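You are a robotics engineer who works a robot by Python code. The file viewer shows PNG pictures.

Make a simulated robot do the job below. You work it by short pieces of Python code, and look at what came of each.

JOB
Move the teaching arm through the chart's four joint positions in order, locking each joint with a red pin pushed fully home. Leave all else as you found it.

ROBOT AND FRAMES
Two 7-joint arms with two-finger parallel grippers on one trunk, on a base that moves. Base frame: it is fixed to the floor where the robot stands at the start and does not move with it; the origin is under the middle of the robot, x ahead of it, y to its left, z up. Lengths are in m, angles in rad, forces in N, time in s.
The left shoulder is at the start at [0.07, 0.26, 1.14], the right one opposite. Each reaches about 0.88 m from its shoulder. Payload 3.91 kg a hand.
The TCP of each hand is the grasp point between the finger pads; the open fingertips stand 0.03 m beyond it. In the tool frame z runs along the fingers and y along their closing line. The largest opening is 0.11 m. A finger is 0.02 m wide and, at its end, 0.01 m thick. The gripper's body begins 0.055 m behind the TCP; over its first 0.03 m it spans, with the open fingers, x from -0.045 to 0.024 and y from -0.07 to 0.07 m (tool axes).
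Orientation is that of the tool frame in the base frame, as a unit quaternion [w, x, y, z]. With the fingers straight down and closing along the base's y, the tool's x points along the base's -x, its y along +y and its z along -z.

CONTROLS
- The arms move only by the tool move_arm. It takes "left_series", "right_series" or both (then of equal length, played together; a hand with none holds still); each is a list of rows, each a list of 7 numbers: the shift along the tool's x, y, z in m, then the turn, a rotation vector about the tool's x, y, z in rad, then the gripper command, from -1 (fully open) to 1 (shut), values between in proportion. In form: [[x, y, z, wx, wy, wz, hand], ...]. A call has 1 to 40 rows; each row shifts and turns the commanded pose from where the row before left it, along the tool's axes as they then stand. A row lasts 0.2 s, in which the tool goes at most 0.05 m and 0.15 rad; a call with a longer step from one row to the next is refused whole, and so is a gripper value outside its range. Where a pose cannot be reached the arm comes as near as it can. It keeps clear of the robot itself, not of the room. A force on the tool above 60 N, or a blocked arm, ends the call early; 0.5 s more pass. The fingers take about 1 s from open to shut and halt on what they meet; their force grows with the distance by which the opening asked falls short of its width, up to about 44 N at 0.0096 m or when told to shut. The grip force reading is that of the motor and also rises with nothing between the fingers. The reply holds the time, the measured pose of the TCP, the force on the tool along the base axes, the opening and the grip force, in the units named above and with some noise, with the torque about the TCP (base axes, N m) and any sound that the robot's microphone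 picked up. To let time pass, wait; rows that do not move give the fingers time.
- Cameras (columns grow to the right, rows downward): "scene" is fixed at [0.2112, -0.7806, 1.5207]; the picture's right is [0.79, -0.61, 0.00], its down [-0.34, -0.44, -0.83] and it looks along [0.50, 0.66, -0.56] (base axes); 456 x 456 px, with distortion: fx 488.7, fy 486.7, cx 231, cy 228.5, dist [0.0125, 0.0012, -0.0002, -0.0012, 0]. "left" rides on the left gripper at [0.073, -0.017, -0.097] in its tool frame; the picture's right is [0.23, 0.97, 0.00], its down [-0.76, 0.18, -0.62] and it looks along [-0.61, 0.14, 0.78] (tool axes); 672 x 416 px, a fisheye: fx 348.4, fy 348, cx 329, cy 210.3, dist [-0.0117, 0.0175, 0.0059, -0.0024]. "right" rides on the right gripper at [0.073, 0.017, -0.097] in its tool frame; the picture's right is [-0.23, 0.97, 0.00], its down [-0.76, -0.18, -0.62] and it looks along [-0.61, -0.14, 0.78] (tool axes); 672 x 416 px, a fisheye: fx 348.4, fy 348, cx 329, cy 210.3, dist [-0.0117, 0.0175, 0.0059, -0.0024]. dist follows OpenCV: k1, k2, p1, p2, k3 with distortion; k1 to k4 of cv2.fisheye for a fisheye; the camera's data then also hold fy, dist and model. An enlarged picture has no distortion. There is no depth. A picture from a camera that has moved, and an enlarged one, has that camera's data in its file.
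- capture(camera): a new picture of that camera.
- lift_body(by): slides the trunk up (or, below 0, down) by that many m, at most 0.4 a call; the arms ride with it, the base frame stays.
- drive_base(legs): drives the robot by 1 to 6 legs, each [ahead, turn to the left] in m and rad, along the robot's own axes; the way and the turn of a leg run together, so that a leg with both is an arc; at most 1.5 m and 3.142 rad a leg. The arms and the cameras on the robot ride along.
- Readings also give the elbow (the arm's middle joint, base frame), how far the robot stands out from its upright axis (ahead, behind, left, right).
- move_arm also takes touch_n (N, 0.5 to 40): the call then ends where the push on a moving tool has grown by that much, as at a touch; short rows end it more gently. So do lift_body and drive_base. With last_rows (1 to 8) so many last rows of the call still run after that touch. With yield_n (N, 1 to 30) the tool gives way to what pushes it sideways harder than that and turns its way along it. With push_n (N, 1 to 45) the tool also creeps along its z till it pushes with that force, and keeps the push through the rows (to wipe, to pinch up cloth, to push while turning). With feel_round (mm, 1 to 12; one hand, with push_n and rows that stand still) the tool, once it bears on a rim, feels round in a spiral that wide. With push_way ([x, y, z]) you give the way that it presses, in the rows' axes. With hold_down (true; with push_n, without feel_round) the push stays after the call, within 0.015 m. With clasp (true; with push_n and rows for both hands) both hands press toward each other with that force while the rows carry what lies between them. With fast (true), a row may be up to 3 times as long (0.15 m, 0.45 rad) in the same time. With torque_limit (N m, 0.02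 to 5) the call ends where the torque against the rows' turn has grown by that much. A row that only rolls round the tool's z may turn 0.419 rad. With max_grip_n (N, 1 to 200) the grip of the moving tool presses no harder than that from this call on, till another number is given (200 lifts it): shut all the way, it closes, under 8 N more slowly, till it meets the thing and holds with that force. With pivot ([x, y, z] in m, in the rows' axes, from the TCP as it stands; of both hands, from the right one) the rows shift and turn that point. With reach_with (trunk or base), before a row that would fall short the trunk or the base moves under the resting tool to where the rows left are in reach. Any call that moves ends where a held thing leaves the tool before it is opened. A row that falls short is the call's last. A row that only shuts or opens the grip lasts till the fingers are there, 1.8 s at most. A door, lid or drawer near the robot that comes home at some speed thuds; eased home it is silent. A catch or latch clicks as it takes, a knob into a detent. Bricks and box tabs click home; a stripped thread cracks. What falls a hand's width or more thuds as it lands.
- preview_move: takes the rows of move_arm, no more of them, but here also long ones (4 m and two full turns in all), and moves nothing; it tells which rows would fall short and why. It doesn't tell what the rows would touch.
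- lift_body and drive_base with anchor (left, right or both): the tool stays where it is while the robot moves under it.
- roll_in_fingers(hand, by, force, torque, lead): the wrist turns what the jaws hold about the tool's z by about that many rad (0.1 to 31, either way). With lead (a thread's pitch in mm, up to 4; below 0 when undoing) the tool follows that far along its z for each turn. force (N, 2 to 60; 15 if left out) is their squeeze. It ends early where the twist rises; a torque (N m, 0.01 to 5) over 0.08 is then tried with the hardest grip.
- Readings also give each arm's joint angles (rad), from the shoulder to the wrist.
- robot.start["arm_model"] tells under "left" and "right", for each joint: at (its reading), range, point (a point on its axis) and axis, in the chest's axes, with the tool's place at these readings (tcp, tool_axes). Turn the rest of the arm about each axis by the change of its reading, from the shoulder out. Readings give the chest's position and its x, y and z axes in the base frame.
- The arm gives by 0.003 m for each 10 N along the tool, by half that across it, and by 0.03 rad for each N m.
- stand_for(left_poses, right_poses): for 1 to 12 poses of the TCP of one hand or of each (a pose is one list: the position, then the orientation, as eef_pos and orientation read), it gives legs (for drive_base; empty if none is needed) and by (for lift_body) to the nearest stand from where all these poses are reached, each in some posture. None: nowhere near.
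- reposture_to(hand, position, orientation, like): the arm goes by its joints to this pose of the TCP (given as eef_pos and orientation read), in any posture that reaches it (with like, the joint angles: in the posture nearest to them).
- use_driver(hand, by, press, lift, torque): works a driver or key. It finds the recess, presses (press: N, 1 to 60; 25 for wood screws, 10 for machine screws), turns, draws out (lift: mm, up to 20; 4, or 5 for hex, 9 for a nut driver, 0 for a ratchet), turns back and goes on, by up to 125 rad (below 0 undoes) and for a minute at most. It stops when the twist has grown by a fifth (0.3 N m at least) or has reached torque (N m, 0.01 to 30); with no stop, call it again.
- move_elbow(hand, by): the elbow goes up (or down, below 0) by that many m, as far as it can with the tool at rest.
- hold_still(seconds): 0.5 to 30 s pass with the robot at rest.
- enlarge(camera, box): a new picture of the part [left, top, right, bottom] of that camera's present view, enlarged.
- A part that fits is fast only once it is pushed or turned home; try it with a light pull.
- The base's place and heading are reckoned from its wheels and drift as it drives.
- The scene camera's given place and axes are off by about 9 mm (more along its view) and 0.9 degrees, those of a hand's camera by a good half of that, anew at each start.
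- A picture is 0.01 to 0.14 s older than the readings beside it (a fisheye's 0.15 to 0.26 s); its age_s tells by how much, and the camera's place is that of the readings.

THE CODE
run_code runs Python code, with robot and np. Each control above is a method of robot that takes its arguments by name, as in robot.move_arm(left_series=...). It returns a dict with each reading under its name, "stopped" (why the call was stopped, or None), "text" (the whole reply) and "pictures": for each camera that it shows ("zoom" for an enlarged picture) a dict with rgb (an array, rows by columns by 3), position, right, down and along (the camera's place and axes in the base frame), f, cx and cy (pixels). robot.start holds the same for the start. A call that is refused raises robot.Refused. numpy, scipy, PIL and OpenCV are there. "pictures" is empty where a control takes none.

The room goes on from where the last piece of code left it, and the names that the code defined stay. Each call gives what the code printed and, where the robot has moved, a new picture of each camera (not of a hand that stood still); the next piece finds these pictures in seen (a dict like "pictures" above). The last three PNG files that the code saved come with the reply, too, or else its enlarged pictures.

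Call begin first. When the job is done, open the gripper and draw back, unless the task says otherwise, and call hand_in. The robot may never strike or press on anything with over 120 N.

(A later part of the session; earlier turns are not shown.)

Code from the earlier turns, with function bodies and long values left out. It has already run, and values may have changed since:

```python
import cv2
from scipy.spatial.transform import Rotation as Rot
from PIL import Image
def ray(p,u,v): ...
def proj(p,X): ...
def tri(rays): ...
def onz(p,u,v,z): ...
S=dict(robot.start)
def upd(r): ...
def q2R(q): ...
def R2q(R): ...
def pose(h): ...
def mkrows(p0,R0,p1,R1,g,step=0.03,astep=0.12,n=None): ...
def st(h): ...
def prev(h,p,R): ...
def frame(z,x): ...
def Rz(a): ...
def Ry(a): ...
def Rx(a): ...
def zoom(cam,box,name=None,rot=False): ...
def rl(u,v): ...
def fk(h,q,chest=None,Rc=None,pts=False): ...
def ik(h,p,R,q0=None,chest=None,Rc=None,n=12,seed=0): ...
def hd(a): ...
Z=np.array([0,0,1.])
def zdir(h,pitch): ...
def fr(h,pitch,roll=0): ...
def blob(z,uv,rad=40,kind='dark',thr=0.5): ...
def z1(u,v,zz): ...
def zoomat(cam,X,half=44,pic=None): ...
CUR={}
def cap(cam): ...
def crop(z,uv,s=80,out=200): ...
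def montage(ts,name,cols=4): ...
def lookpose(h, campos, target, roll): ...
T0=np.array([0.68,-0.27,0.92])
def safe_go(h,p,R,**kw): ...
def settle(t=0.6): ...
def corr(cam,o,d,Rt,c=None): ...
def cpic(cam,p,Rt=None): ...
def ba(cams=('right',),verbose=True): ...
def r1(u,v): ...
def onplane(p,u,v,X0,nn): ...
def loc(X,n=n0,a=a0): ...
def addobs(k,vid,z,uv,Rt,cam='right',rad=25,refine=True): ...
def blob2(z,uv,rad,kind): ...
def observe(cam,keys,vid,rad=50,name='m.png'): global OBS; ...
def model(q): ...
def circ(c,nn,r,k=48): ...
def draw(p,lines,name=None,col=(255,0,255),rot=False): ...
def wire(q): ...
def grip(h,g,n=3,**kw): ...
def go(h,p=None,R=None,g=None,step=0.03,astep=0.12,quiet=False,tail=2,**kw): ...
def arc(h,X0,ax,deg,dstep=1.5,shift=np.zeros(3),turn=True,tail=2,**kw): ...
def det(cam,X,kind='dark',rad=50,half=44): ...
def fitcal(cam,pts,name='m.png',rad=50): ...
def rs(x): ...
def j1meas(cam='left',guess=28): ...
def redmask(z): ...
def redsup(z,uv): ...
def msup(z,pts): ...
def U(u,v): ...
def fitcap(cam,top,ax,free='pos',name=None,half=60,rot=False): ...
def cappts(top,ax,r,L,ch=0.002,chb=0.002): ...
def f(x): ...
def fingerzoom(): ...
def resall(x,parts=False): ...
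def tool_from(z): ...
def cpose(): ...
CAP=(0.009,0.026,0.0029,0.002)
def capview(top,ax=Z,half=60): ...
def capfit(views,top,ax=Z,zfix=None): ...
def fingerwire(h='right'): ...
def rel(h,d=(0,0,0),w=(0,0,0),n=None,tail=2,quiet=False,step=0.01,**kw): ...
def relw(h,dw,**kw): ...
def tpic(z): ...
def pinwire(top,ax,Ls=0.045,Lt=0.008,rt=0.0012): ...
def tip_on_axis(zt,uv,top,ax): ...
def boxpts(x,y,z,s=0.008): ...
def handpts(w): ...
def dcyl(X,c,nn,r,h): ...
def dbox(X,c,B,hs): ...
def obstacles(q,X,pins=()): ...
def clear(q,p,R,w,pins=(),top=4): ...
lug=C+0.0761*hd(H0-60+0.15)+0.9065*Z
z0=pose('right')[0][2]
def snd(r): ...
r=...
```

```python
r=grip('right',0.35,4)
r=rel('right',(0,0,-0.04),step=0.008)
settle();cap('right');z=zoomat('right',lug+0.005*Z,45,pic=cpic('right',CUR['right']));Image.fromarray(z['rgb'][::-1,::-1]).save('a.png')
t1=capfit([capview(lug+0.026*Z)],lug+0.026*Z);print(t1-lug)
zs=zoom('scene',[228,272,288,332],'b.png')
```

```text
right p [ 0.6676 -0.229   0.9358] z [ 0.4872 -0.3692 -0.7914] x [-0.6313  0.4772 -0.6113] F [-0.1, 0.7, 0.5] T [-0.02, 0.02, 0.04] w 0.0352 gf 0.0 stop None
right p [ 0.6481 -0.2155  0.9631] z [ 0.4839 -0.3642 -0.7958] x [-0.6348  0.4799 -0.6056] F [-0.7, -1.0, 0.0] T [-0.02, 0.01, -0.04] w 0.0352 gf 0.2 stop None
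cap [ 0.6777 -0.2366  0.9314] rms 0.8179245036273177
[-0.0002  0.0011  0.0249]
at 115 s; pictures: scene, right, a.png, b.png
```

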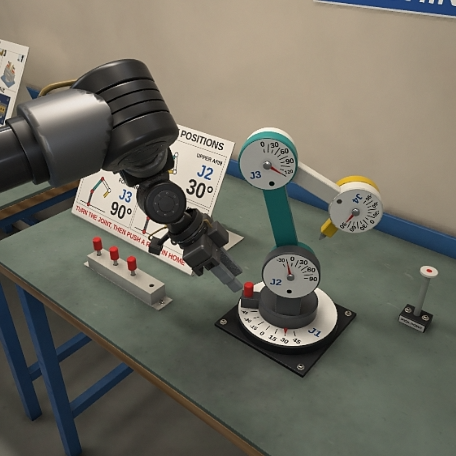

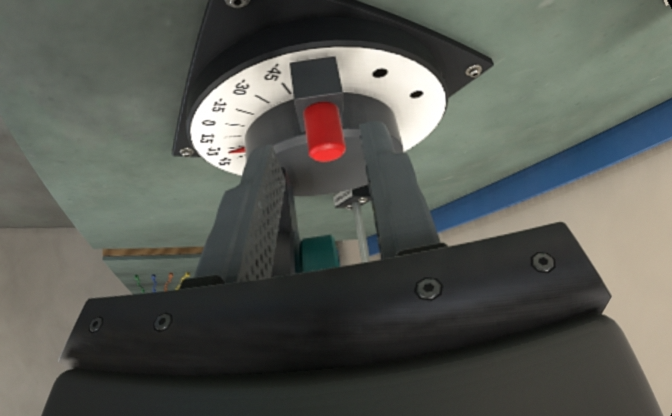

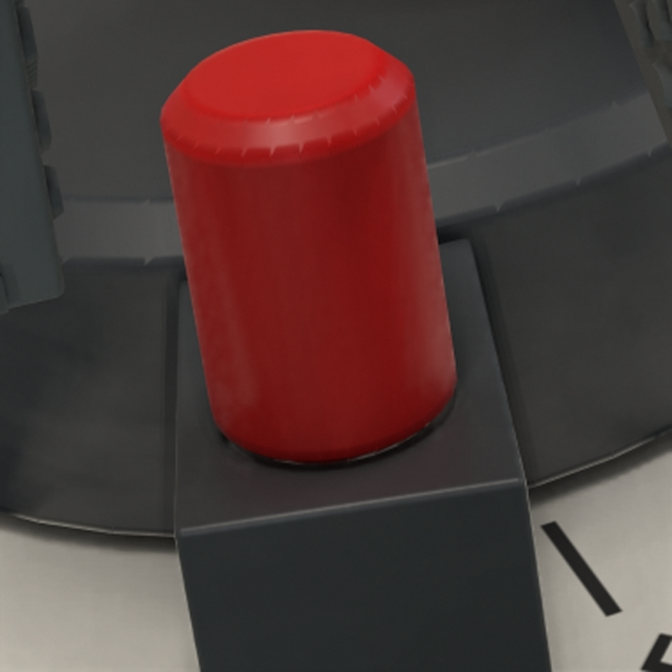

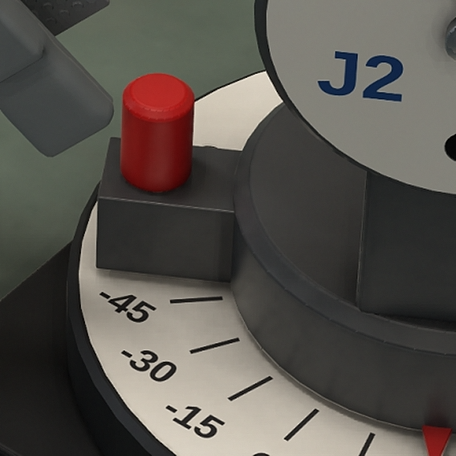

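```python
r=rel('right',(0,0,-0.06),step=0.02,tail=0)
r=safe_go('right',[0.55,-0.19,1.07],pose('right')[1],tail=0)
ok=True
for c,ro in [([0.45,-0.17,1.18],240),([0.45,-0.30,1.18],-90),([0.45,-0.42,1.18],0)]:
    p,R=lookpose('right',c,T0,ro)
    if safe_go('right',p,R,tail=0,g=-1.0) is None: ok=False;break
    print(S['right_joint angles'])
Q=[30.1,-15,135,90];m=model(Q)
R3=frame(-m['n'],m['u2'])
if ok:
    safe_go('right',m['c3']+0.10*m['n'],R3);print(S['right_joint angles'])
    settle();cap('right');z=cpic('right',zoom('right',[180,0,490,290]));draw(z,wire(Q),'a.png')
```

```text
right p [ 0.6192 -0.1929  1.0123] z [ 0.4863 -0.362  -0.7953] x [-0.6354  0.4783 -0.6062] F [0.5, 0.9, 0.6] T [0.01, 0.01, 0.02] w 0.0352 gf 0.1 stop None
right p [ 0.549  -0.1915  1.0705] z [ 0.4839 -0.3642 -0.7958] x [-0.6348  0.4799 -0.6056] F [0.4, 0.0, -0.2] T [-0.01, 0.03, 0.01] w 0.0352 gf 0.0 stop None
right p [ 0.5199 -0.228   1.0957] z [ 0.65    0.1628 -0.7423] x [-0.249   0.9685 -0.0056] F [-1.1, -0.5, -0.6] T [-0.01, 0.0, -0.05] w 0.1098 gf 0.1 stop None
[2.1, 0.703, -2.15, 2.358, -0.939, -0.579, -1.88]
right p [ 0.5277 -0.3141  1.0852] z [ 0.6014  0.5097 -0.6153] x [-0.4075  0.8581  0.3125] F [-0.2, 0.4, 0.3] T [-0.01, 0.01, 0.0] w 0.1098 gf 0.1 stop None
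[1.913, 1.271, -2.086, 2.171, -0.456, -0.148, -2.646]
right p [ 0.5027 -0.3764  1.0805] z [ 0.8403  0.4393 -0.3176] x [0.2678 0.1729 0.9478] F [-1.0, 0.4, -0.4] T [-0.02, -0.01, -0.04] w 0.1098 gf 0.1 stop None
[1.623, 1.534, -2.079, 2.248, 0.096, -0.255, -1.813]
right p [ 0.6032 -0.3426  1.1936] z [0.7197 0.6943 0.0047] x [-0.1852  0.1855  0.965 ] F [-0.3, -0.2, -0.3] T [0.05, -0.02, 0.04] w 0.1098 gf 0.1 stop None
[1.705, 1.285, -2.03, 1.885, 0.318, 0.187, -1.899]
at 126 s; pictures: scene, right, a.png
```

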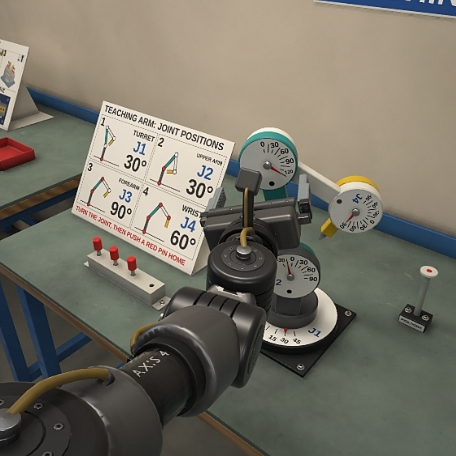

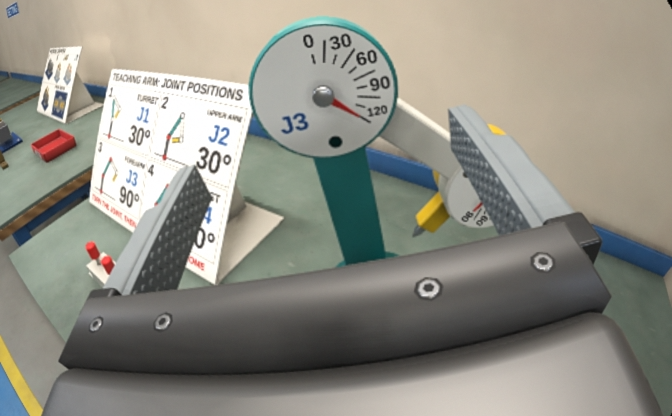

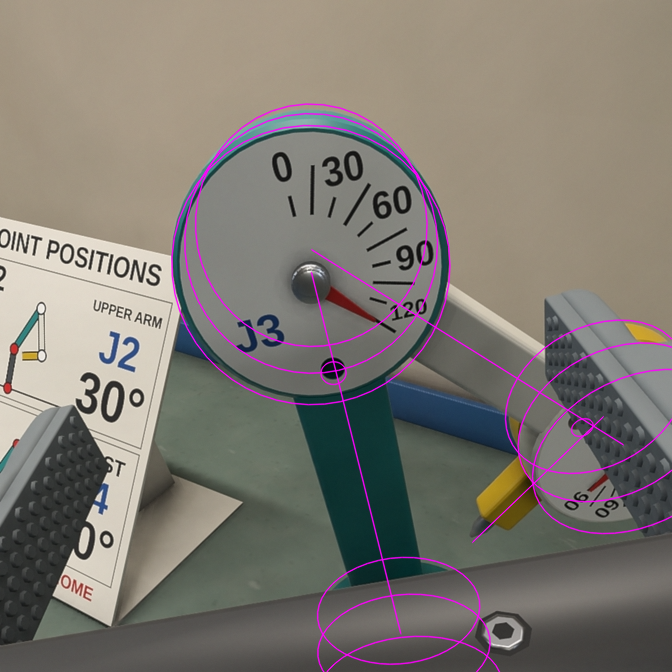

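```python
r=go('right',m['c3']+0.011*m['n'],R3,step=0.01,touch_n=5,tail=3)
r=grip('right',1.0,4,max_grip_n=30);settle();st('right')
if not r['stopped']:
    r=arc('right',m['c2'],-m['n'],4,0.7,touch_n=20)
    r=arc('right',m['c2'],-m['n'],6,1.0,touch_n=20)
```

```text
right p [ 0.6714 -0.2822  1.1929] z [ 0.7212  0.6927 -0.004 ] x [-0.1782  0.1911  0.9653] F [-0.5, 0.4, -0.2] T [-0.03, 0.01, -0.02] w 0.1098 gf 0.1 stop None
right p [ 0.6702 -0.2792  1.1919] z [ 0.7212  0.6927 -0.004 ] x [-0.1782  0.1911  0.9653] F [-0.2, 0.3, 1.0] T [-0.06, 0.02, 0.01] w 0.0918 gf 26.6 stop None
right p [ 0.6702 -0.2792  1.1919] z [ 0.7212  0.6927 -0.004 ] x [-0.1782  0.1911  0.9653] F [-1.0, -0.3, -0.9] T [-0.02, 0.0, 0.0] w 0.0918 gf 26.5 stop None
right p [ 0.6775 -0.2892  1.1946] z [ 0.7186  0.6954 -0.004 ] x [-0.1396  0.1499  0.9788] F [-4.6, 2.5, -1.4] T [-0.19, -0.11, -0.12] w 0.0918 gf 26.9 stop None
  torque about axis -1.240459255865062
right p [ 0.6923 -0.303   1.1977] z [ 0.7166  0.6975 -0.0039] x [-0.0641  0.0715  0.9954] F [-3.9, 2.6, -0.4] T [-0.23, -0.25, 0.14] w 0.0918 gf 26.7 stop None
  torque about axis -1.2525194837913773
at 137 s; pictures: scene, right
```

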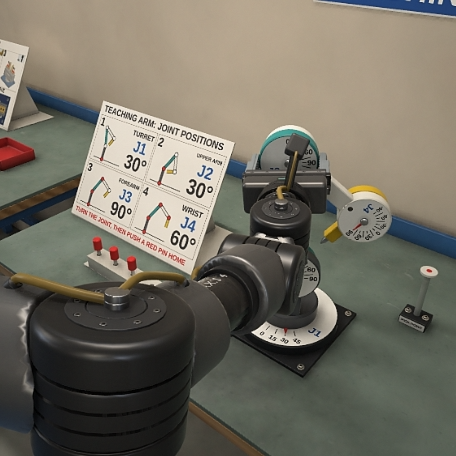

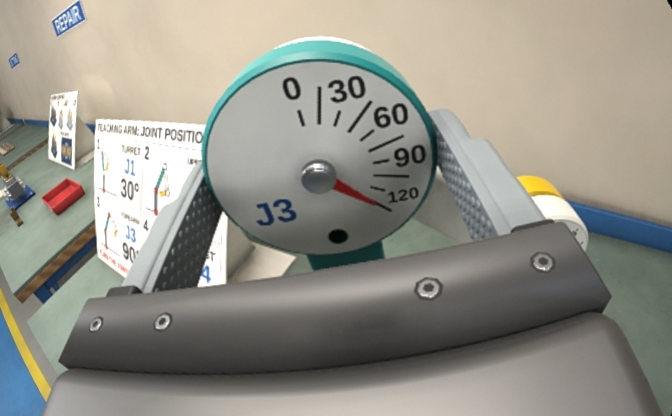

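```python
def ang_from(X,c): v=X-c;return np.degrees(np.arctan2(v@m['a'],v[2]))
print(ang_from(pose('right')[0],m['c2']))
r=arc('right',m['c2'],-m['n'],17,1.0,touch_n=20);print(ang_from(pose('right')[0],m['c2']))
r=arc('right',m['c2'],-m['n'],16,1.0,touch_n=20);print(ang_from(pose('right')[0],m['c2']),ang_from(cpose()[0],m['c2']))
print(S['right_joint angles'])
zs=zoom('scene',[240,220,360,340],'b.png')
```

```text
-5.540754537228306
right p [ 0.7324 -0.3452  1.1952] z [ 0.715   0.6991 -0.0021] x [ 0.1412 -0.1415  0.9798] F [-3.7, 4.0, -1.5] T [-0.05, -0.09, 0.11] w 0.0918 gf 26.4 stop None
  torque about axis -1.1033184125659572
11.307886360017216
right p [ 0.7682 -0.3834  1.1758] z [ 0.7122  0.7019 -0.0058] x [ 0.332  -0.3296  0.8838] F [-5.3, 5.6, -1.7] T [0.1, -0.04, 0.16] w 0.0918 gf 26.4 stop None
  torque about axis -1.1560705986396966
27.4649009410789 27.73323255780656
[1.442, 0.885, -1.712, 1.038, 0.278, 0.611, -1.028]
at 144 s; pictures: scene, right, b.png
```

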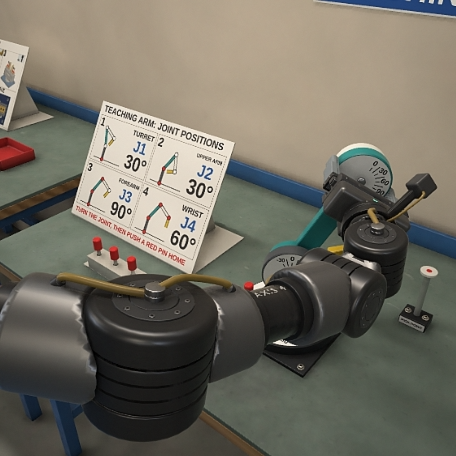

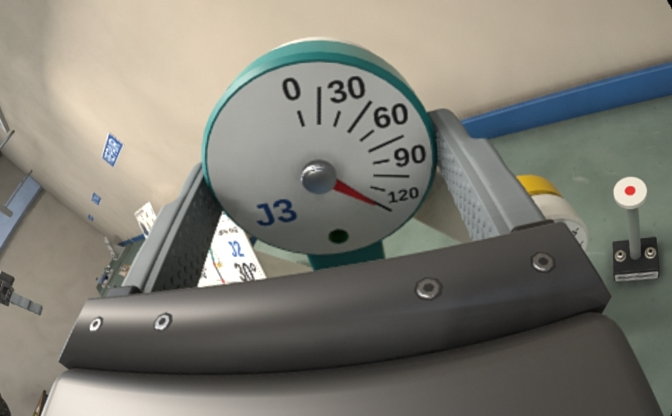

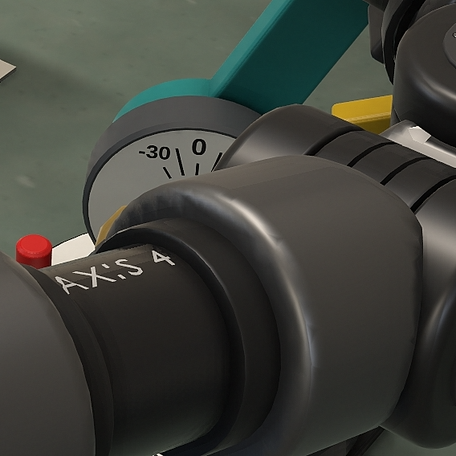

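```python
def holepos(Xg,nn,half=44,kind='gray',name=None):
    cap('right');rr,t=det('right',Xg,kind=kind,half=half);o,d=rr
    if name: Image.fromarray(t).save(name)
    return o+d*((Xg-o)@nn)/(d@nn)
def j2meas(g):
    mm=model([30.1,g,135,90]);X=holepos(mm['h3'],mm['n'],name='t.png');v=X-mm['c2']
    a_=ang_from(X,mm['c2']);print('J2',a_,'r',np.hypot(v@mm['a'],v[2]));return a_
a2=j2meas(27.6)
r=arc('right',m['c2'],-m['n'],30-a2,0.4,touch_n=20,tail=3)
a2=j2meas(30);print(ang_from(pose('right')[0],m['c2']))
```

```text
Traceback (most recent call last):
  File "code60", line 9, in <module>
    a2=j2meas(27.6)
  File "code60", line 7, in j2meas
    mm=model([30.1,g,135,90]);X=holepos(mm['h3'],mm['n'],name='t.png');v=X-mm['c2']
                                ~~~~~~~^^^^^^^^^^^^^^^^^^^^^^^^^^^^^^^
  File "code60", line 3, in holepos
    cap('right');rr,t=det('right',Xg,kind=kind,half=half);o,d=rr
                                                          ^^^
TypeError: cannot unpack non-iterable NoneType object
at 144 s; pictures: 346_zoom.png
```

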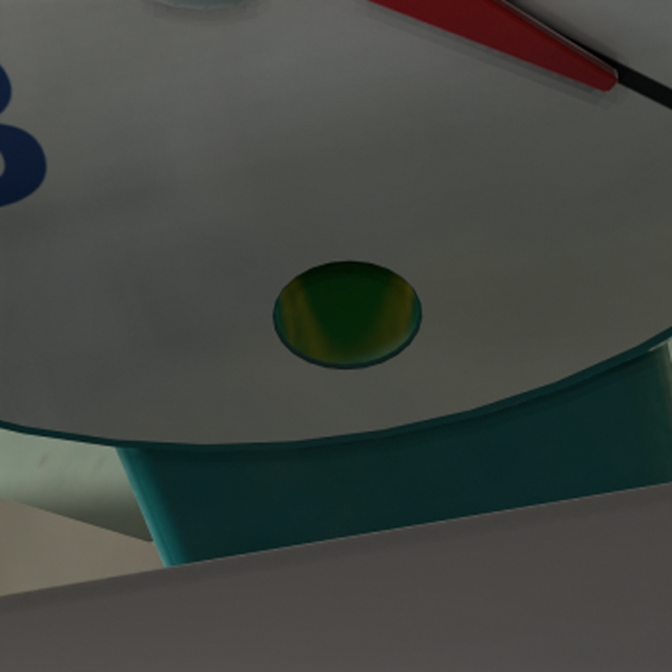

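```python
def holeray(Xg,nn,half=50,name='t.png',tool=False):
    cap('right');z=zoomat('right',Xg,half,pic=cpic('right',CUR['right']));zc=cpic('right',z)
    uv=proj(zc,Xg)[0];rp=np.abs(proj(zc,circ(Xg,nn,0.0045))-uv).max();b=None
    for k in(1.9,2.4,1.5,3):
        b=blob(z,uv,int(rp*k+10))
        if b and 1.5*rp<b[2]<2.8*rp: break
    im=z['rgb'].copy()
    if b: cv2.drawMarker(im,(int(b[0]),int(b[1])),(255,0,255),cv2.MARKER_CROSS,20,1)
    cv2.drawMarker(im,(int(uv[0]),int(uv[1])),(0,255,255),cv2.MARKER_TILTED_CROSS,12,1)
    if name: Image.fromarray(im).save(name)
    return ray(tpic(z) if tool else zc,b[0],b[1]),z
def holepos(Xg,nn,**kw):
    (o,d),z=holeray(Xg,nn,**kw);return o+d*((Xg-o)@nn)/(d@nn)
a2=j2meas(27.6)
r=arc('right',m['c2'],-m['n'],30-a2,0.4,touch_n=20,tail=3)
a2=j2meas(30);print(ang_from(pose('right')[0],m['c2']))
```

```text
J2 27.91663005805877 r 0.16832225735660192
right p [ 0.7741 -0.387   1.1719] z [ 0.7128  0.7014 -0.0052] x [ 0.3516 -0.3509  0.8679] F [-3.5, 4.3, 0.2] T [0.0, 0.0, 0.17] w 0.0918 gf 26.7 stop None
  torque about axis -0.9691273482295744
J2 29.65946513437506 r 0.16878166294335337
29.70502053849479
at 146 s; pictures: scene, right, t.png
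```

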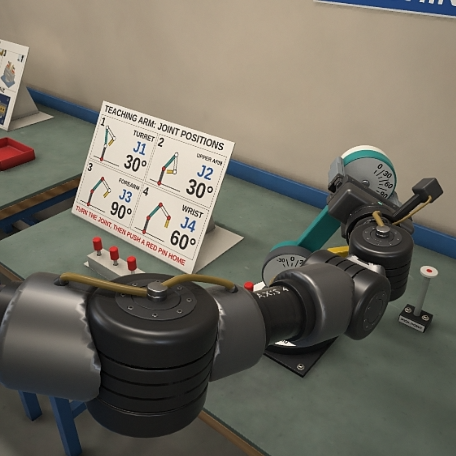

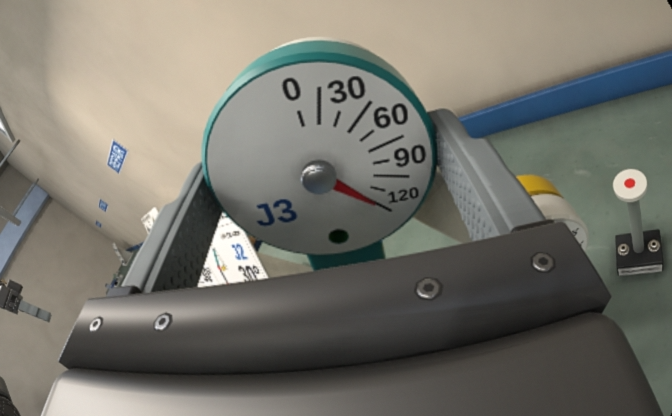

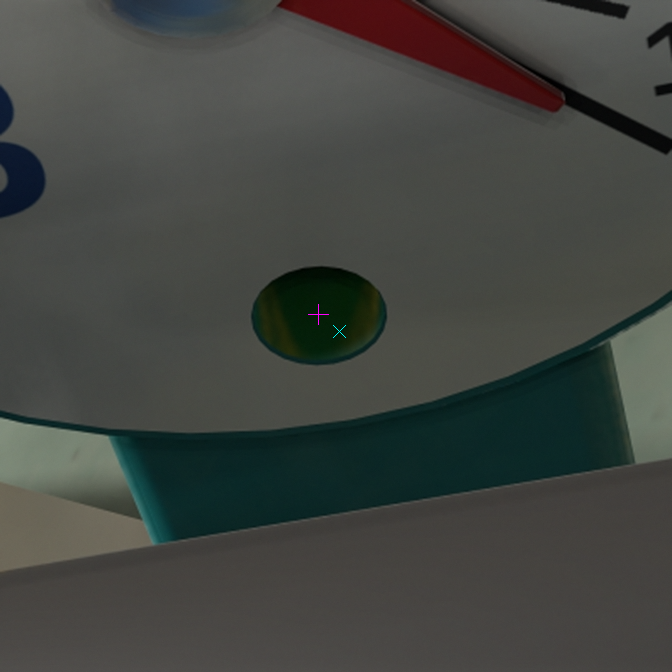

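```python
r=arc('right',m['c2'],-m['n'],0.3,0.15,tail=3);a2=j2meas(30)
r=grip('right',-1.0,3)
r=rel('right',(0,0,-0.08),step=0.015,tail=3);a2=j2meas(30)
Q=[30.1,30,135,90];m=model(Q)
r=safe_go('right',m['c2']+0.12*m['n']+0.01*Z,frame(-m['n'],Z));settle()
cap('right');z=cpic('right',zoom('right',[230,10,420,200]));draw(z,[circ(m['h2'],m['n'],0.0045),[m['c2'],m['c2']+0.04*m['u2']]],'a.png');
```

```text
right p [ 0.7746 -0.3878  1.1714] z [ 0.713   0.7011 -0.0066] x [ 0.3574 -0.3554  0.8637] F [-4.3, 4.3, -0.7] T [0.04, -0.08, 0.1] w 0.0918 gf 26.0 stop None
  torque about axis -0.9998283496855225
J2 30.281166713535363 r 0.16898847206791415
right p [ 0.7758 -0.3886  1.1714] z [ 0.713   0.7011 -0.0066] x [ 0.3574 -0.3554  0.8637] F [-0.1, 0.6, 0.1] T [0.02, 0.04, 0.01] w 0.1098 gf 0.0 stop None
right p [ 0.7193 -0.4466  1.1718] z [ 0.7178  0.6962 -0.0057] x [ 0.3537 -0.3576  0.8643] F [0.0, 0.2, -0.2] T [-0.01, 0.01, 0.01] w 0.1098 gf 0.2 stop None
J2 30.343465372612865 r 0.16814695103169164
right p [ 0.6078 -0.4087  1.0097] z [0.7212 0.6927 0.0047] x [-0.0005 -0.0063  1.    ] F [-0.2, 0.3, 0.0] T [0.01, -0.01, -0.03] w 0.1098 gf 0.0 stop None
at 154 s; pictures: scene, right, t.png, a.png
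```

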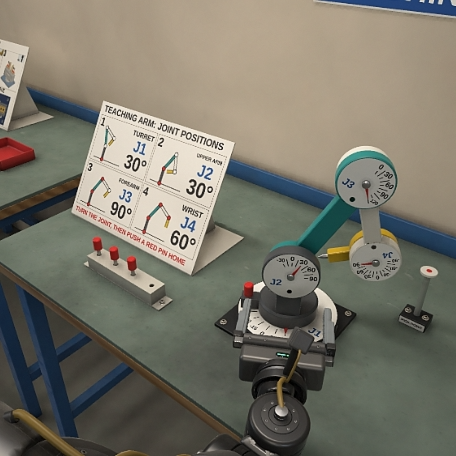

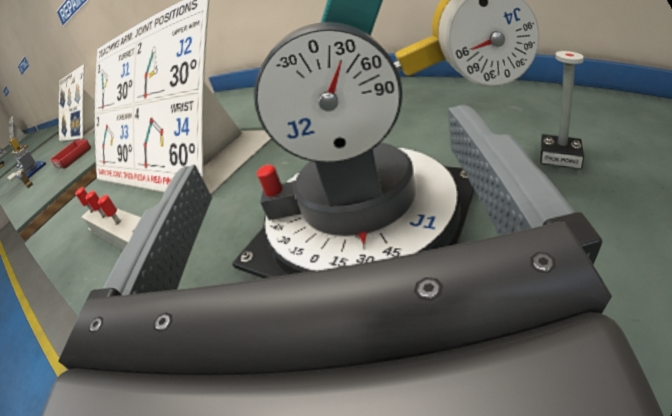

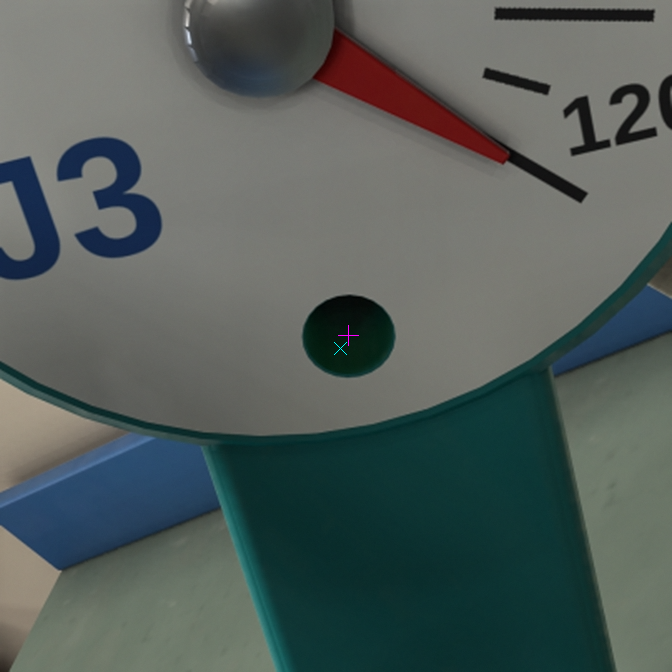

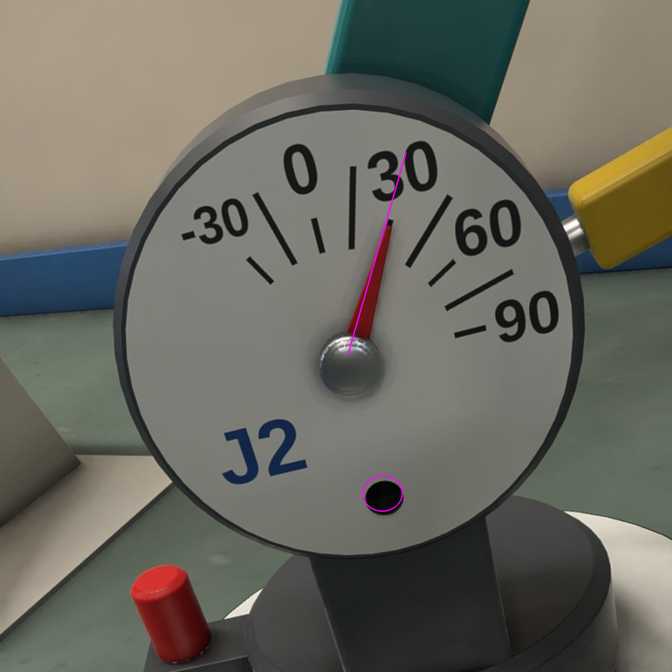

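```python
def pathclear(q,p0,R0,p1,R1,w,pins=(),N=8,extra=None):
    best=None;rv=Rot.from_matrix(R0.T@R1).as_rotvec()
    for t in np.linspace(0,1,N):
        p=p0+t*(p1-p0);R=R0@Rot.from_rotvec(t*rv).as_matrix();c=clear(q,p,R,w,pins,1)[0]
        if extra is not None:
            for kk,d in obstacles(q,np.array([p+R@extra]),pins).items():
                if d[0]*1000<c[0]: c=(round(d[0]*1000),'tip',kk)
        if best is None or c<best: best=c
    return best
PINS=[1]
def route(wps,g=None,extra=None,lim=15,**kw):
    for i,(p,R) in enumerate(wps):
        p=np.array(p,float);c=pathclear(Q,*pose('right'),p,R,max(S['right_grip_width'],0 if g is None else 0.055*(1-g)),PINS,extra=extra)
        print('clear',c)
        if c[0]<lim: print('TOO CLOSE');return False
        r=safe_go('right',p,R,g=g,tail=3 if i==len(wps)-1 else 0,**kw)
        if r is None or r['stopped']: return False
        print(S['right_joint angles'])
    return True
PIN={3:np.array([0.5535,-0.081,0.928])}
for k in(2,1,0): PIN[k]=PIN[3]+(3-k)*0.055*hd(104)
Rd=fr(30,90)
W1=([0.53,-0.36,1.08],fr(44,30));W2=([0.51,-0.20,1.08],fr(35,70))
ok=route([W1,W2,(PIN[2]+0.06*Z,Rd)],g=0.3)
```

```text
clear (88, 'fing', 'hub2')
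right p [ 0.5294 -0.3605  1.0795] z [ 0.6254  0.5991 -0.4999] x [0.3538 0.3533 0.866 ] F [-0.2, -0.3, 0.5] T [-0.01, -0.03, -0.01] w 0.0608 gf 0.0 stop None
[1.672, 1.415, -1.873, 2.058, -0.347, 0.075, -1.719]
clear (103, 'fing', 'hub2')
right p [ 0.511  -0.2011  1.082 ] z [ 0.2776  0.1945 -0.9408] x [0.7722 0.5374 0.3389] F [0.9, -0.1, -0.1] T [-0.03, 0.01, 0.0] w 0.0387 gf 0.1 stop None
[1.984, 0.668, -1.904, 2.119, -1.105, -0.017, -0.73]
clear (108, 'fing', 'table')
right p [ 0.538  -0.0268  0.9856] z [ 0.0014  0.0025 -1.    ] x [0.8637 0.5041 0.0025] F [0.6, 0.1, 0.3] T [-0.05, 0.02, 0.01] w 0.0387 gf 0.2 stop None
[1.78, 0.007, -1.97, 1.457, -1.196, 0.25, -0.641]
at 160 s; pictures: scene, right
```

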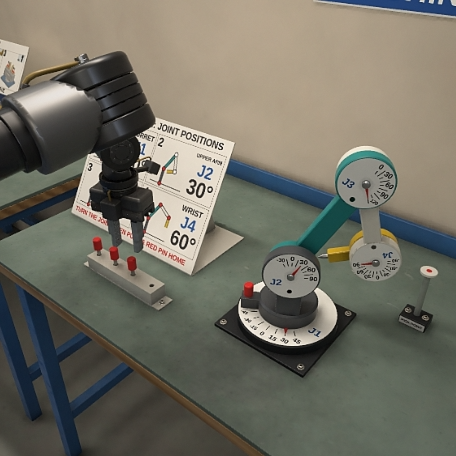

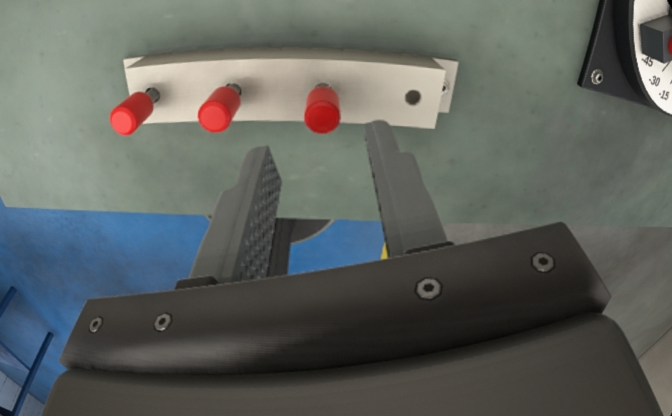

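```python
def cap_in_tool(k,name='a.png'):
    v=capview(PIN[k]);t=capfit([v],PIN[k]);p,R=tool_from(CUR['right'])
    draw(v[0],[cappts(t,Z,*CAP)],name,col=(0,255,0));tt=R.T@(t-p);print('in tool',tt,'vertical in tool',R.T@Z);return tt
tt=cap_in_tool(2)
r=rel('right',tt-np.array([0,0,0.036]),tail=4)
tt=cap_in_tool(2)
```

```text
cap [ 0.5423 -0.0265  0.9302] rms 0.5917265448264015
in tool [0.0039 0.0014 0.0576] vertical in tool [ 0.0009 -0.0017 -1.    ]
right p [ 0.5426 -0.0275  0.9647] z [ 0.0014  0.0025 -1.    ] x [0.8637 0.5041 0.0025] F [-0.4, -0.8, -0.7] T [0.01, -0.03, 0.04] w 0.0387 gf 0.1 stop None
cap [ 0.5429 -0.0275  0.9279] rms 0.7152858948177419
in tool [-0.0012  0.0005  0.0365] vertical in tool [ 0.0025 -0.0006 -1.    ]
at 162 s; pictures: scene, right, a.png
```

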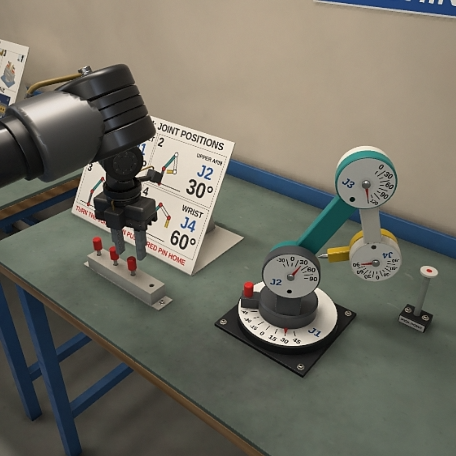

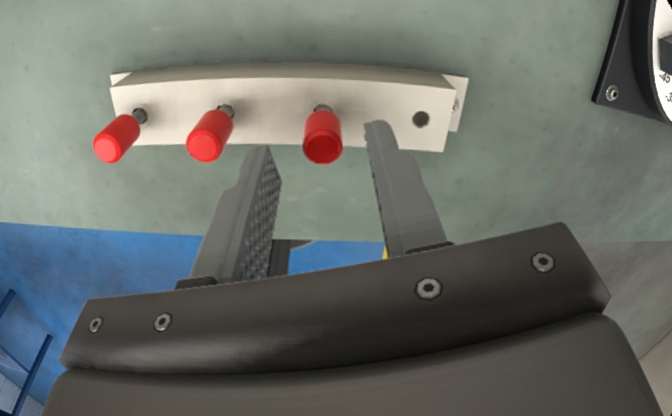

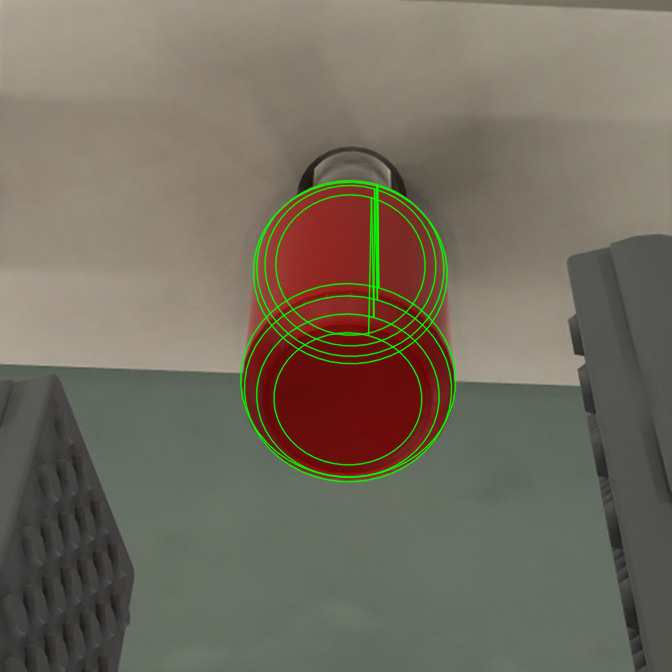

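```python
def takepin(tt):
    r=rel('right',tt-np.array([0,0,0.0095]),step=0.005,touch_n=4,tail=3)
    if r['stopped']: return False
    r=grip('right',1.0,5,max_grip_n=200)
    r=relw('right',[0,0,0.06],step=0.005,touch_n=8)
    return not r['stopped']
ok=takepin(tt)
cap('right');z=zoom('right',[260,60,390,220]);zt=tpic(z)
topT=np.array([0,0,0.0095]);axT=np.array([0,0,-1.])
draw(zt,pinwire(topT,axT,0.046,0.008,0.0015),'a.png',col=(0,255,0));
```

```text
right p [ 0.5411 -0.0261  0.9388] z [ 0.0014  0.0025 -1.    ] x [0.8637 0.5041 0.0025] F [0.1, 1.7, 0.4] T [0.03, 0.02, 0.01] w 0.0387 gf 0.0 stop None
right p [ 0.5413 -0.026   0.9388] z [ 0.0014  0.0025 -1.    ] x [0.8637 0.5041 0.0025] F [-0.3, -0.4, 0.4] T [-0.03, -0.02, -0.01] w 0.0164 gf 43.6 stop None
right p [ 0.5424 -0.0267  0.9991] z [ 0.0014  0.0025 -1.    ] x [0.8637 0.5041 0.0025] F [0.8, 0.5, -0.8] T [0.0, -0.01, 0.0] w 0.0164 gf 43.8 stop None
at 168 s; pictures: scene, right, a.png
```

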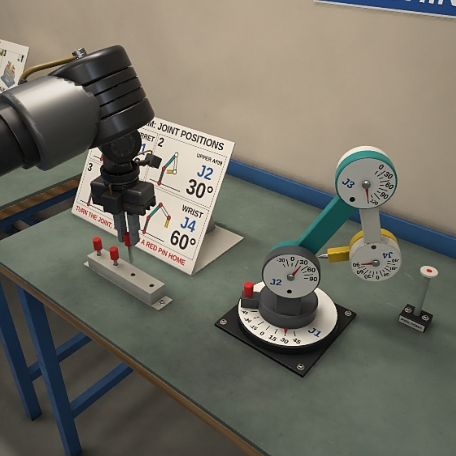

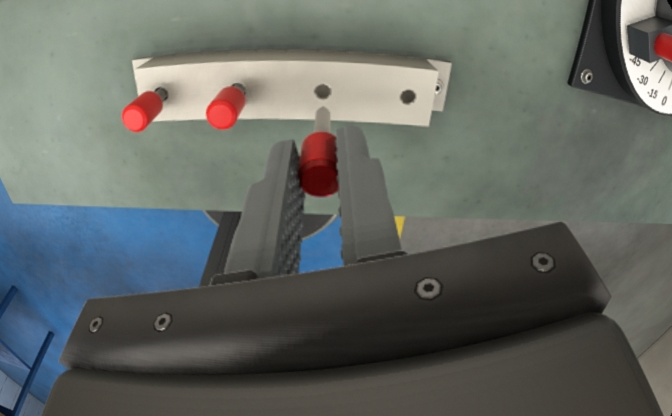

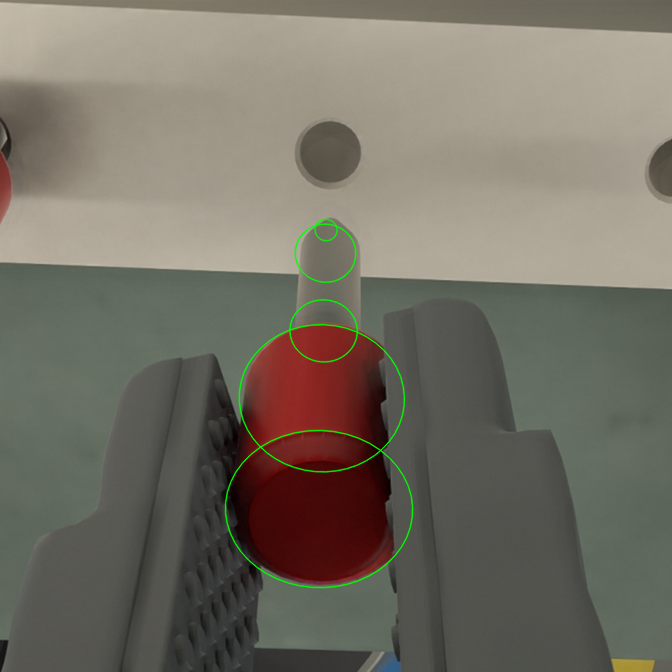

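```python
tipT=np.array([0.0004,0.0005,0.0815])
Rh=frame(-m['n'],Z)
pa=m['h2']+0.015*m['n']-Rh@tipT
ok=route([([0.53,-0.06,1.04],Rd),W2,([0.52,-0.37,1.08],fr(44,30)),(pa+0.04*m['n']+0.01*Z,Rh),(pa,Rh)],extra=tipT,lim=12)
print(S['right_elbow'],fk('right',S['right_joint angles'],pts=True)[2])
settle()
def aim(Xh,nn,name='a.png'):
    # hole's place in the tool frame, and the pin tip's offset from it
    (o,d),z=holeray(Xh,nn,half=45,name=None,tool=True);p,R=tool_from(z)
    nt=R.T@nn;Xt=R.T@(Xh-p);X=o+d*((Xt-o)@nt)/(d@nt)
    gap=(tipT-X)@nt;off=X-(tipT-gap*nt)
    print('hole in tool',X,'gap',gap,'lateral',off,'axis in tool',-nt)
    draw(tpic(z),[circ(X,nt,0.0045),circ(tipT,Z,0.0015),circ(tipT-0.008*Z,Z,0.004),circ(tipT-gap*nt,nt,0.0015)],name,col=(0,255,0))
    return gap,off,-nt
if ok: gap,off,axd=aim(m['h2'],m['n'])
```

```text
clear (68, 'tip', 'table')
right p [ 0.5282 -0.0613  1.04  ] z [ 0.0014  0.0025 -1.    ] x [0.8637 0.5041 0.0025] F [0.4, -0.2, -0.8] T [0.02, 0.02, 0.0] w 0.0164 gf 44.3 stop None
[1.909, 0.105, -1.969, 1.609, -1.196, 0.321, -0.599]
clear (109, 'tip', 'table')
right p [ 0.5093 -0.2014  1.0806] z [ 0.2794  0.1889 -0.9414] x [0.7721 0.5386 0.3373] F [0.3, -0.8, -0.8] T [0.01, 0.04, 0.03] w 0.0164 gf 44.4 stop None
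[2.007, 0.654, -1.946, 2.122, -1.077, -0.021, -0.719]
clear (96, 'tip', 'hub2')
right p [ 0.5214 -0.3683  1.0783] z [ 0.6212  0.6036 -0.4998] x [0.3612 0.3454 0.8662] F [0.5, 0.0, 0.0] T [0.0, -0.01, -0.01] w 0.0164 gf 44.0 stop None
[1.71, 1.44, -1.929, 2.058, -0.333, 0.101, -1.724]
clear (55, 'tip', 'hub2')
right p [ 0.5958 -0.4223  0.9762] z [0.7208 0.6931 0.0076] x [-0.0055 -0.0053  1.    ] F [-0.1, -0.1, -0.4] T [-0.03, 0.02, -0.01] w 0.0164 gf 44.4 stop None
[1.047, 1.107, -1.944, 1.323, 0.857, 0.52, -1.611]
clear (15, 'tip', 'hub2')
right p [ 0.626  -0.3938  0.9662] z [ 0.7146  0.6995 -0.005 ] x [0.0029 0.0042 1.    ] F [0.1, -0.5, 0.0] T [-0.03, 0.0, -0.01] w 0.0164 gf 44.3 stop None
[1.056, 1.021, -1.927, 1.265, 0.812, 0.492, -1.616]
[0.2518, -0.5695, 1.1424] [[ 0.0701 -0.1873  1.2625]
 [ 0.0701 -0.2597  1.2625]
 [ 0.1217 -0.3565  1.2332]
 [ 0.2584 -0.5672  1.1435]
 [ 0.4147 -0.5481  0.9701]
 [ 0.4892 -0.5266  0.9681]
 [ 0.5286 -0.4882  0.9679]]
hole in tool [0.0006 0.0012 0.0959] gap 0.014360597886438549 lateral [ 0.0001  0.0007 -0.    ] axis in tool [0.0056 0.0044 1.    ]
at 176 s; pictures: scene, right, a.png
```

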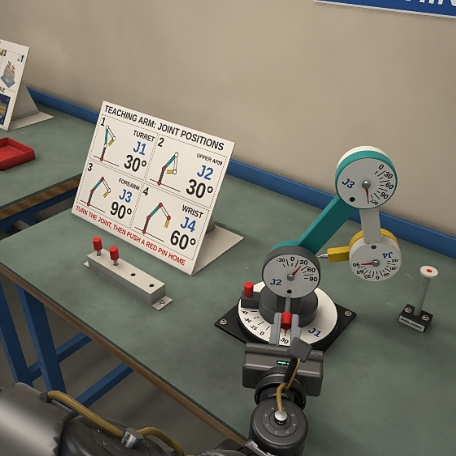

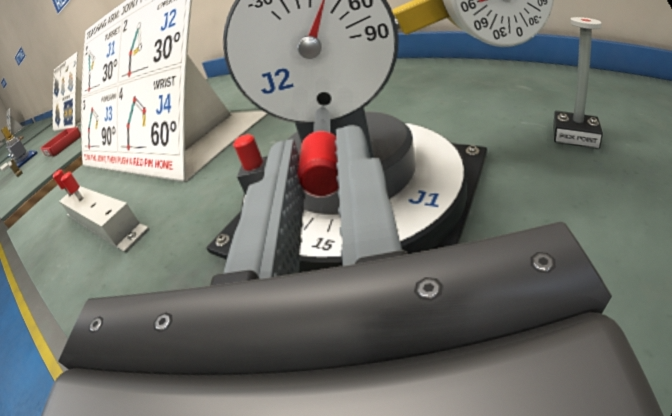

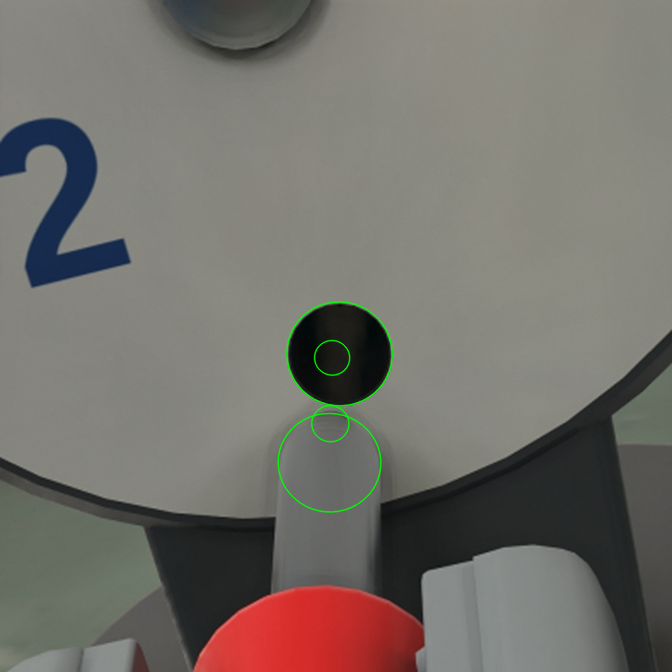

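```python
def insert(gap,off,axd,nn):
    p0=pose('right')[0]
    dep=lambda: (p0-pose('right')[0])@nn-gap
    r=rel('right',off+(gap-0.003)*axd,step=0.004,touch_n=5)
    if r['stopped']: return dep
    r=rel('right',0.018*axd,step=0.002,touch_n=7);print('depth',dep())
    zoom('right',[260,60,390,190],'a.png')
    if r['stopped']: return dep
    r=rel('right',0.028*axd,step=0.002,touch_n=10);print('depth',dep());snd(r)
    zoom('right',[260,90,390,220],'b.png')
    return dep
dep=insert(gap,off,axd,m['n'])
```

```text
right p [ 0.6342 -0.3868  0.9679] z [ 0.7146  0.6995 -0.005 ] x [0.0029 0.0042 1.    ] F [0.3, -1.0, -0.9] T [-0.03, 0.01, 0.0] w 0.0164 gf 43.9 stop None
right p [ 0.6458 -0.3745  0.9685] z [ 0.7168  0.6972 -0.0037] x [0.0016 0.0037 1.    ] F [0.1, -1.2, 0.8] T [0.0, -0.05, -0.1] w 0.0164 gf 44.1 stop None
depth 0.013500414972599075
right p [ 0.667  -0.3557  0.9673] z [0.7168 0.6972 0.0016] x [-0.0037  0.0016  1.    ] F [1.0, -0.7, 2.7] T [0.07, -0.1, -0.05] w 0.0164 gf 44.0 stop None
depth 0.04180785306111417
at 183 s; pictures: scene, right, a.png, b.png
```

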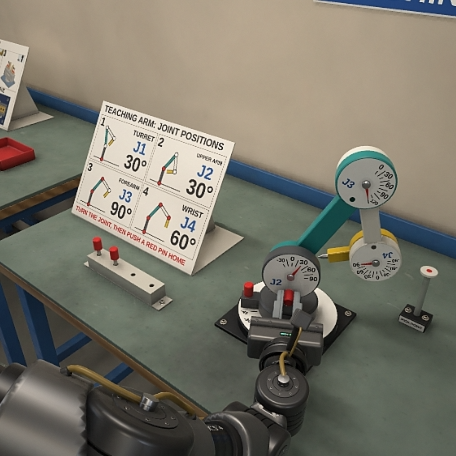

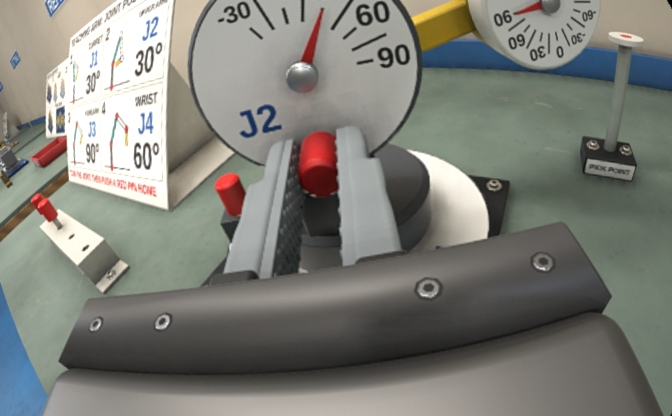

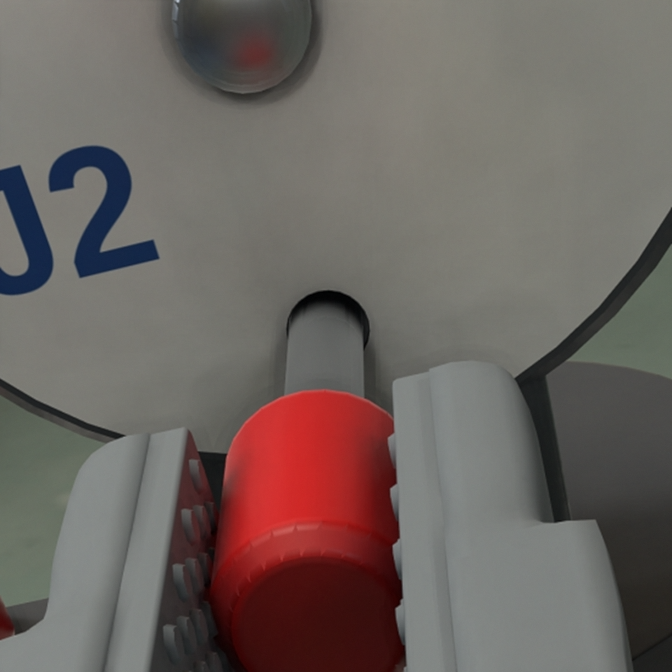

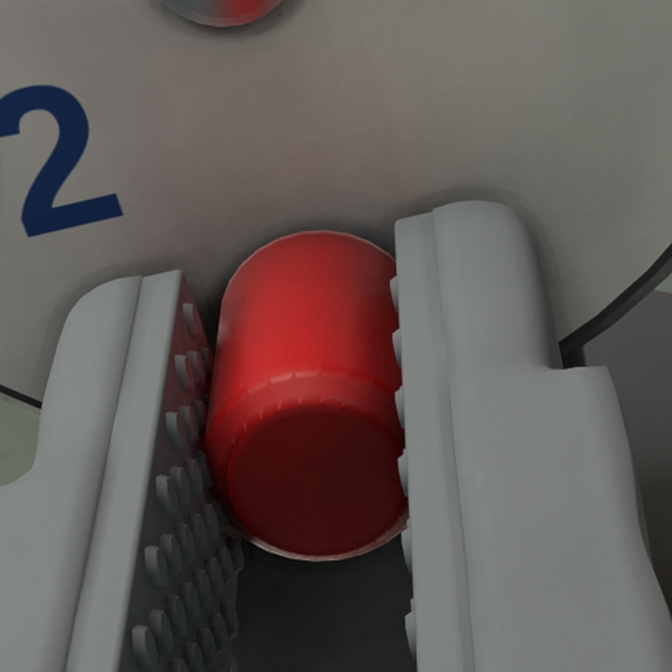

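```python
def presshome(dep,nn,axd,fmax=10,n=7):
    for i in range(n):
        r=rel('right',0.002*axd,step=0.0007,touch_n=12,tail=3,quiet=True);snd(r)
        f=np.array(S['right_force'])@nn;print('depth',round(dep(),4),'push',round(f,1),S['right_force'],r['stopped'])
        if f>fmax or r['stopped']: break
presshome(dep,m['n'],axd)
z=zoom('right',[260,90,390,220],'b.png')
```

```text
depth 0.0447 push 0.5 [0.5, -1.3, 1.1] None
depth 0.0458 push 1.8 [-0.5, -2.1, 0.5] None
depth 0.0459 push 5.7 [-3.7, -4.4, 1.5] None
depth 0.0459 push 9.1 [-7.3, -5.6, 2.1] None
depth 0.0458 push 13.3 [-11.2, -7.6, 3.7] None
at 190 s; pictures: scene, right, b.png
```

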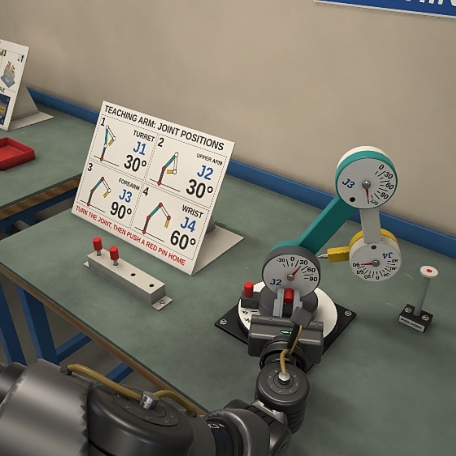

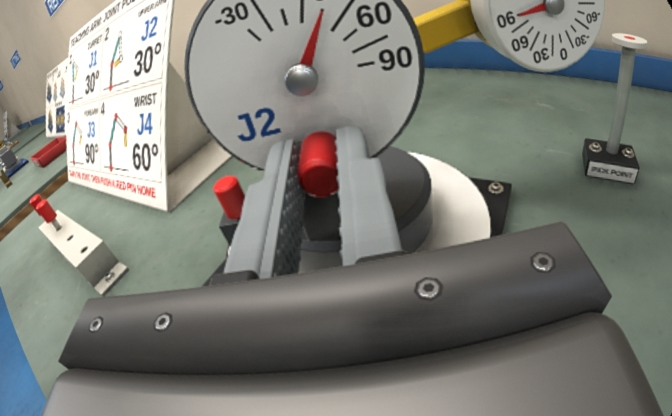

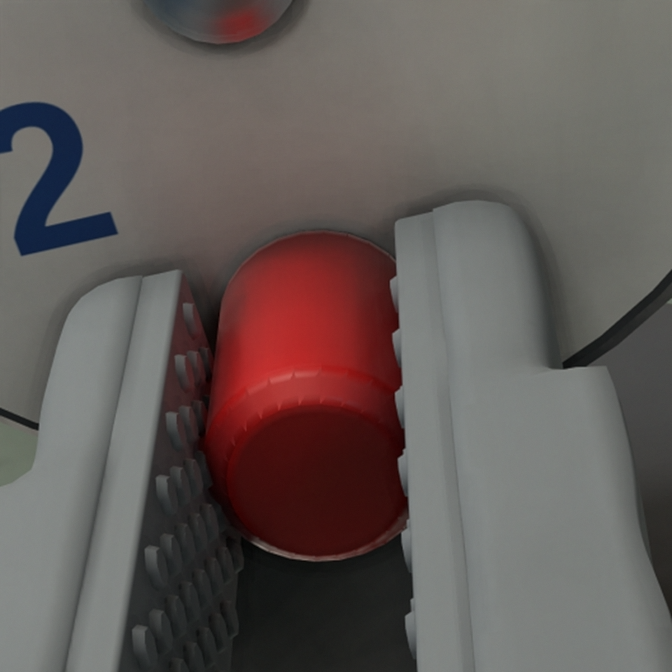

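```python
r=rel('right',-0.004*axd,step=0.002)
r=grip('right',0.3,4)
r=rel('right',-0.06*axd,step=0.01,tail=3)
PINS=[1,2]
cap('right');z=zoom('right',[260,30,390,160],'b.png')
v=capview(m['h2']+0.026*m['n'],m['n']);t=capfit([v],m['h2']+0.026*m['n'],m['n']);print('cap top over face',(t-m['h2'])@m['n'])
```

```text
right p [ 0.6692 -0.3522  0.9681] z [ 0.7159  0.6982 -0.0005] x [-0.0005  0.0013  1.    ] F [-5.0, -4.7, 0.9] T [0.06, -0.12, -0.02] w 0.0164 gf 43.7 stop None
right p [ 0.6691 -0.3525  0.9683] z [ 0.715   0.6991 -0.0037] x [0.0016 0.0037 1.    ] F [0.1, -0.5, -0.2] T [0.03, 0.01, -0.03] w 0.0382 gf 0.0 stop None
right p [ 0.6274 -0.3922  0.9661] z [ 0.715   0.6991 -0.0037] x [0.0016 0.0037 1.    ] F [0.1, -0.5, 0.7] T [0.01, 0.04, -0.01] w 0.0382 gf 0.1 stop None
cap [ 0.6741 -0.3477  0.9666] rms 1.8696361415452996
cap top over face 0.028317949836099494
at 195 s; pictures: scene, right, b.png
```

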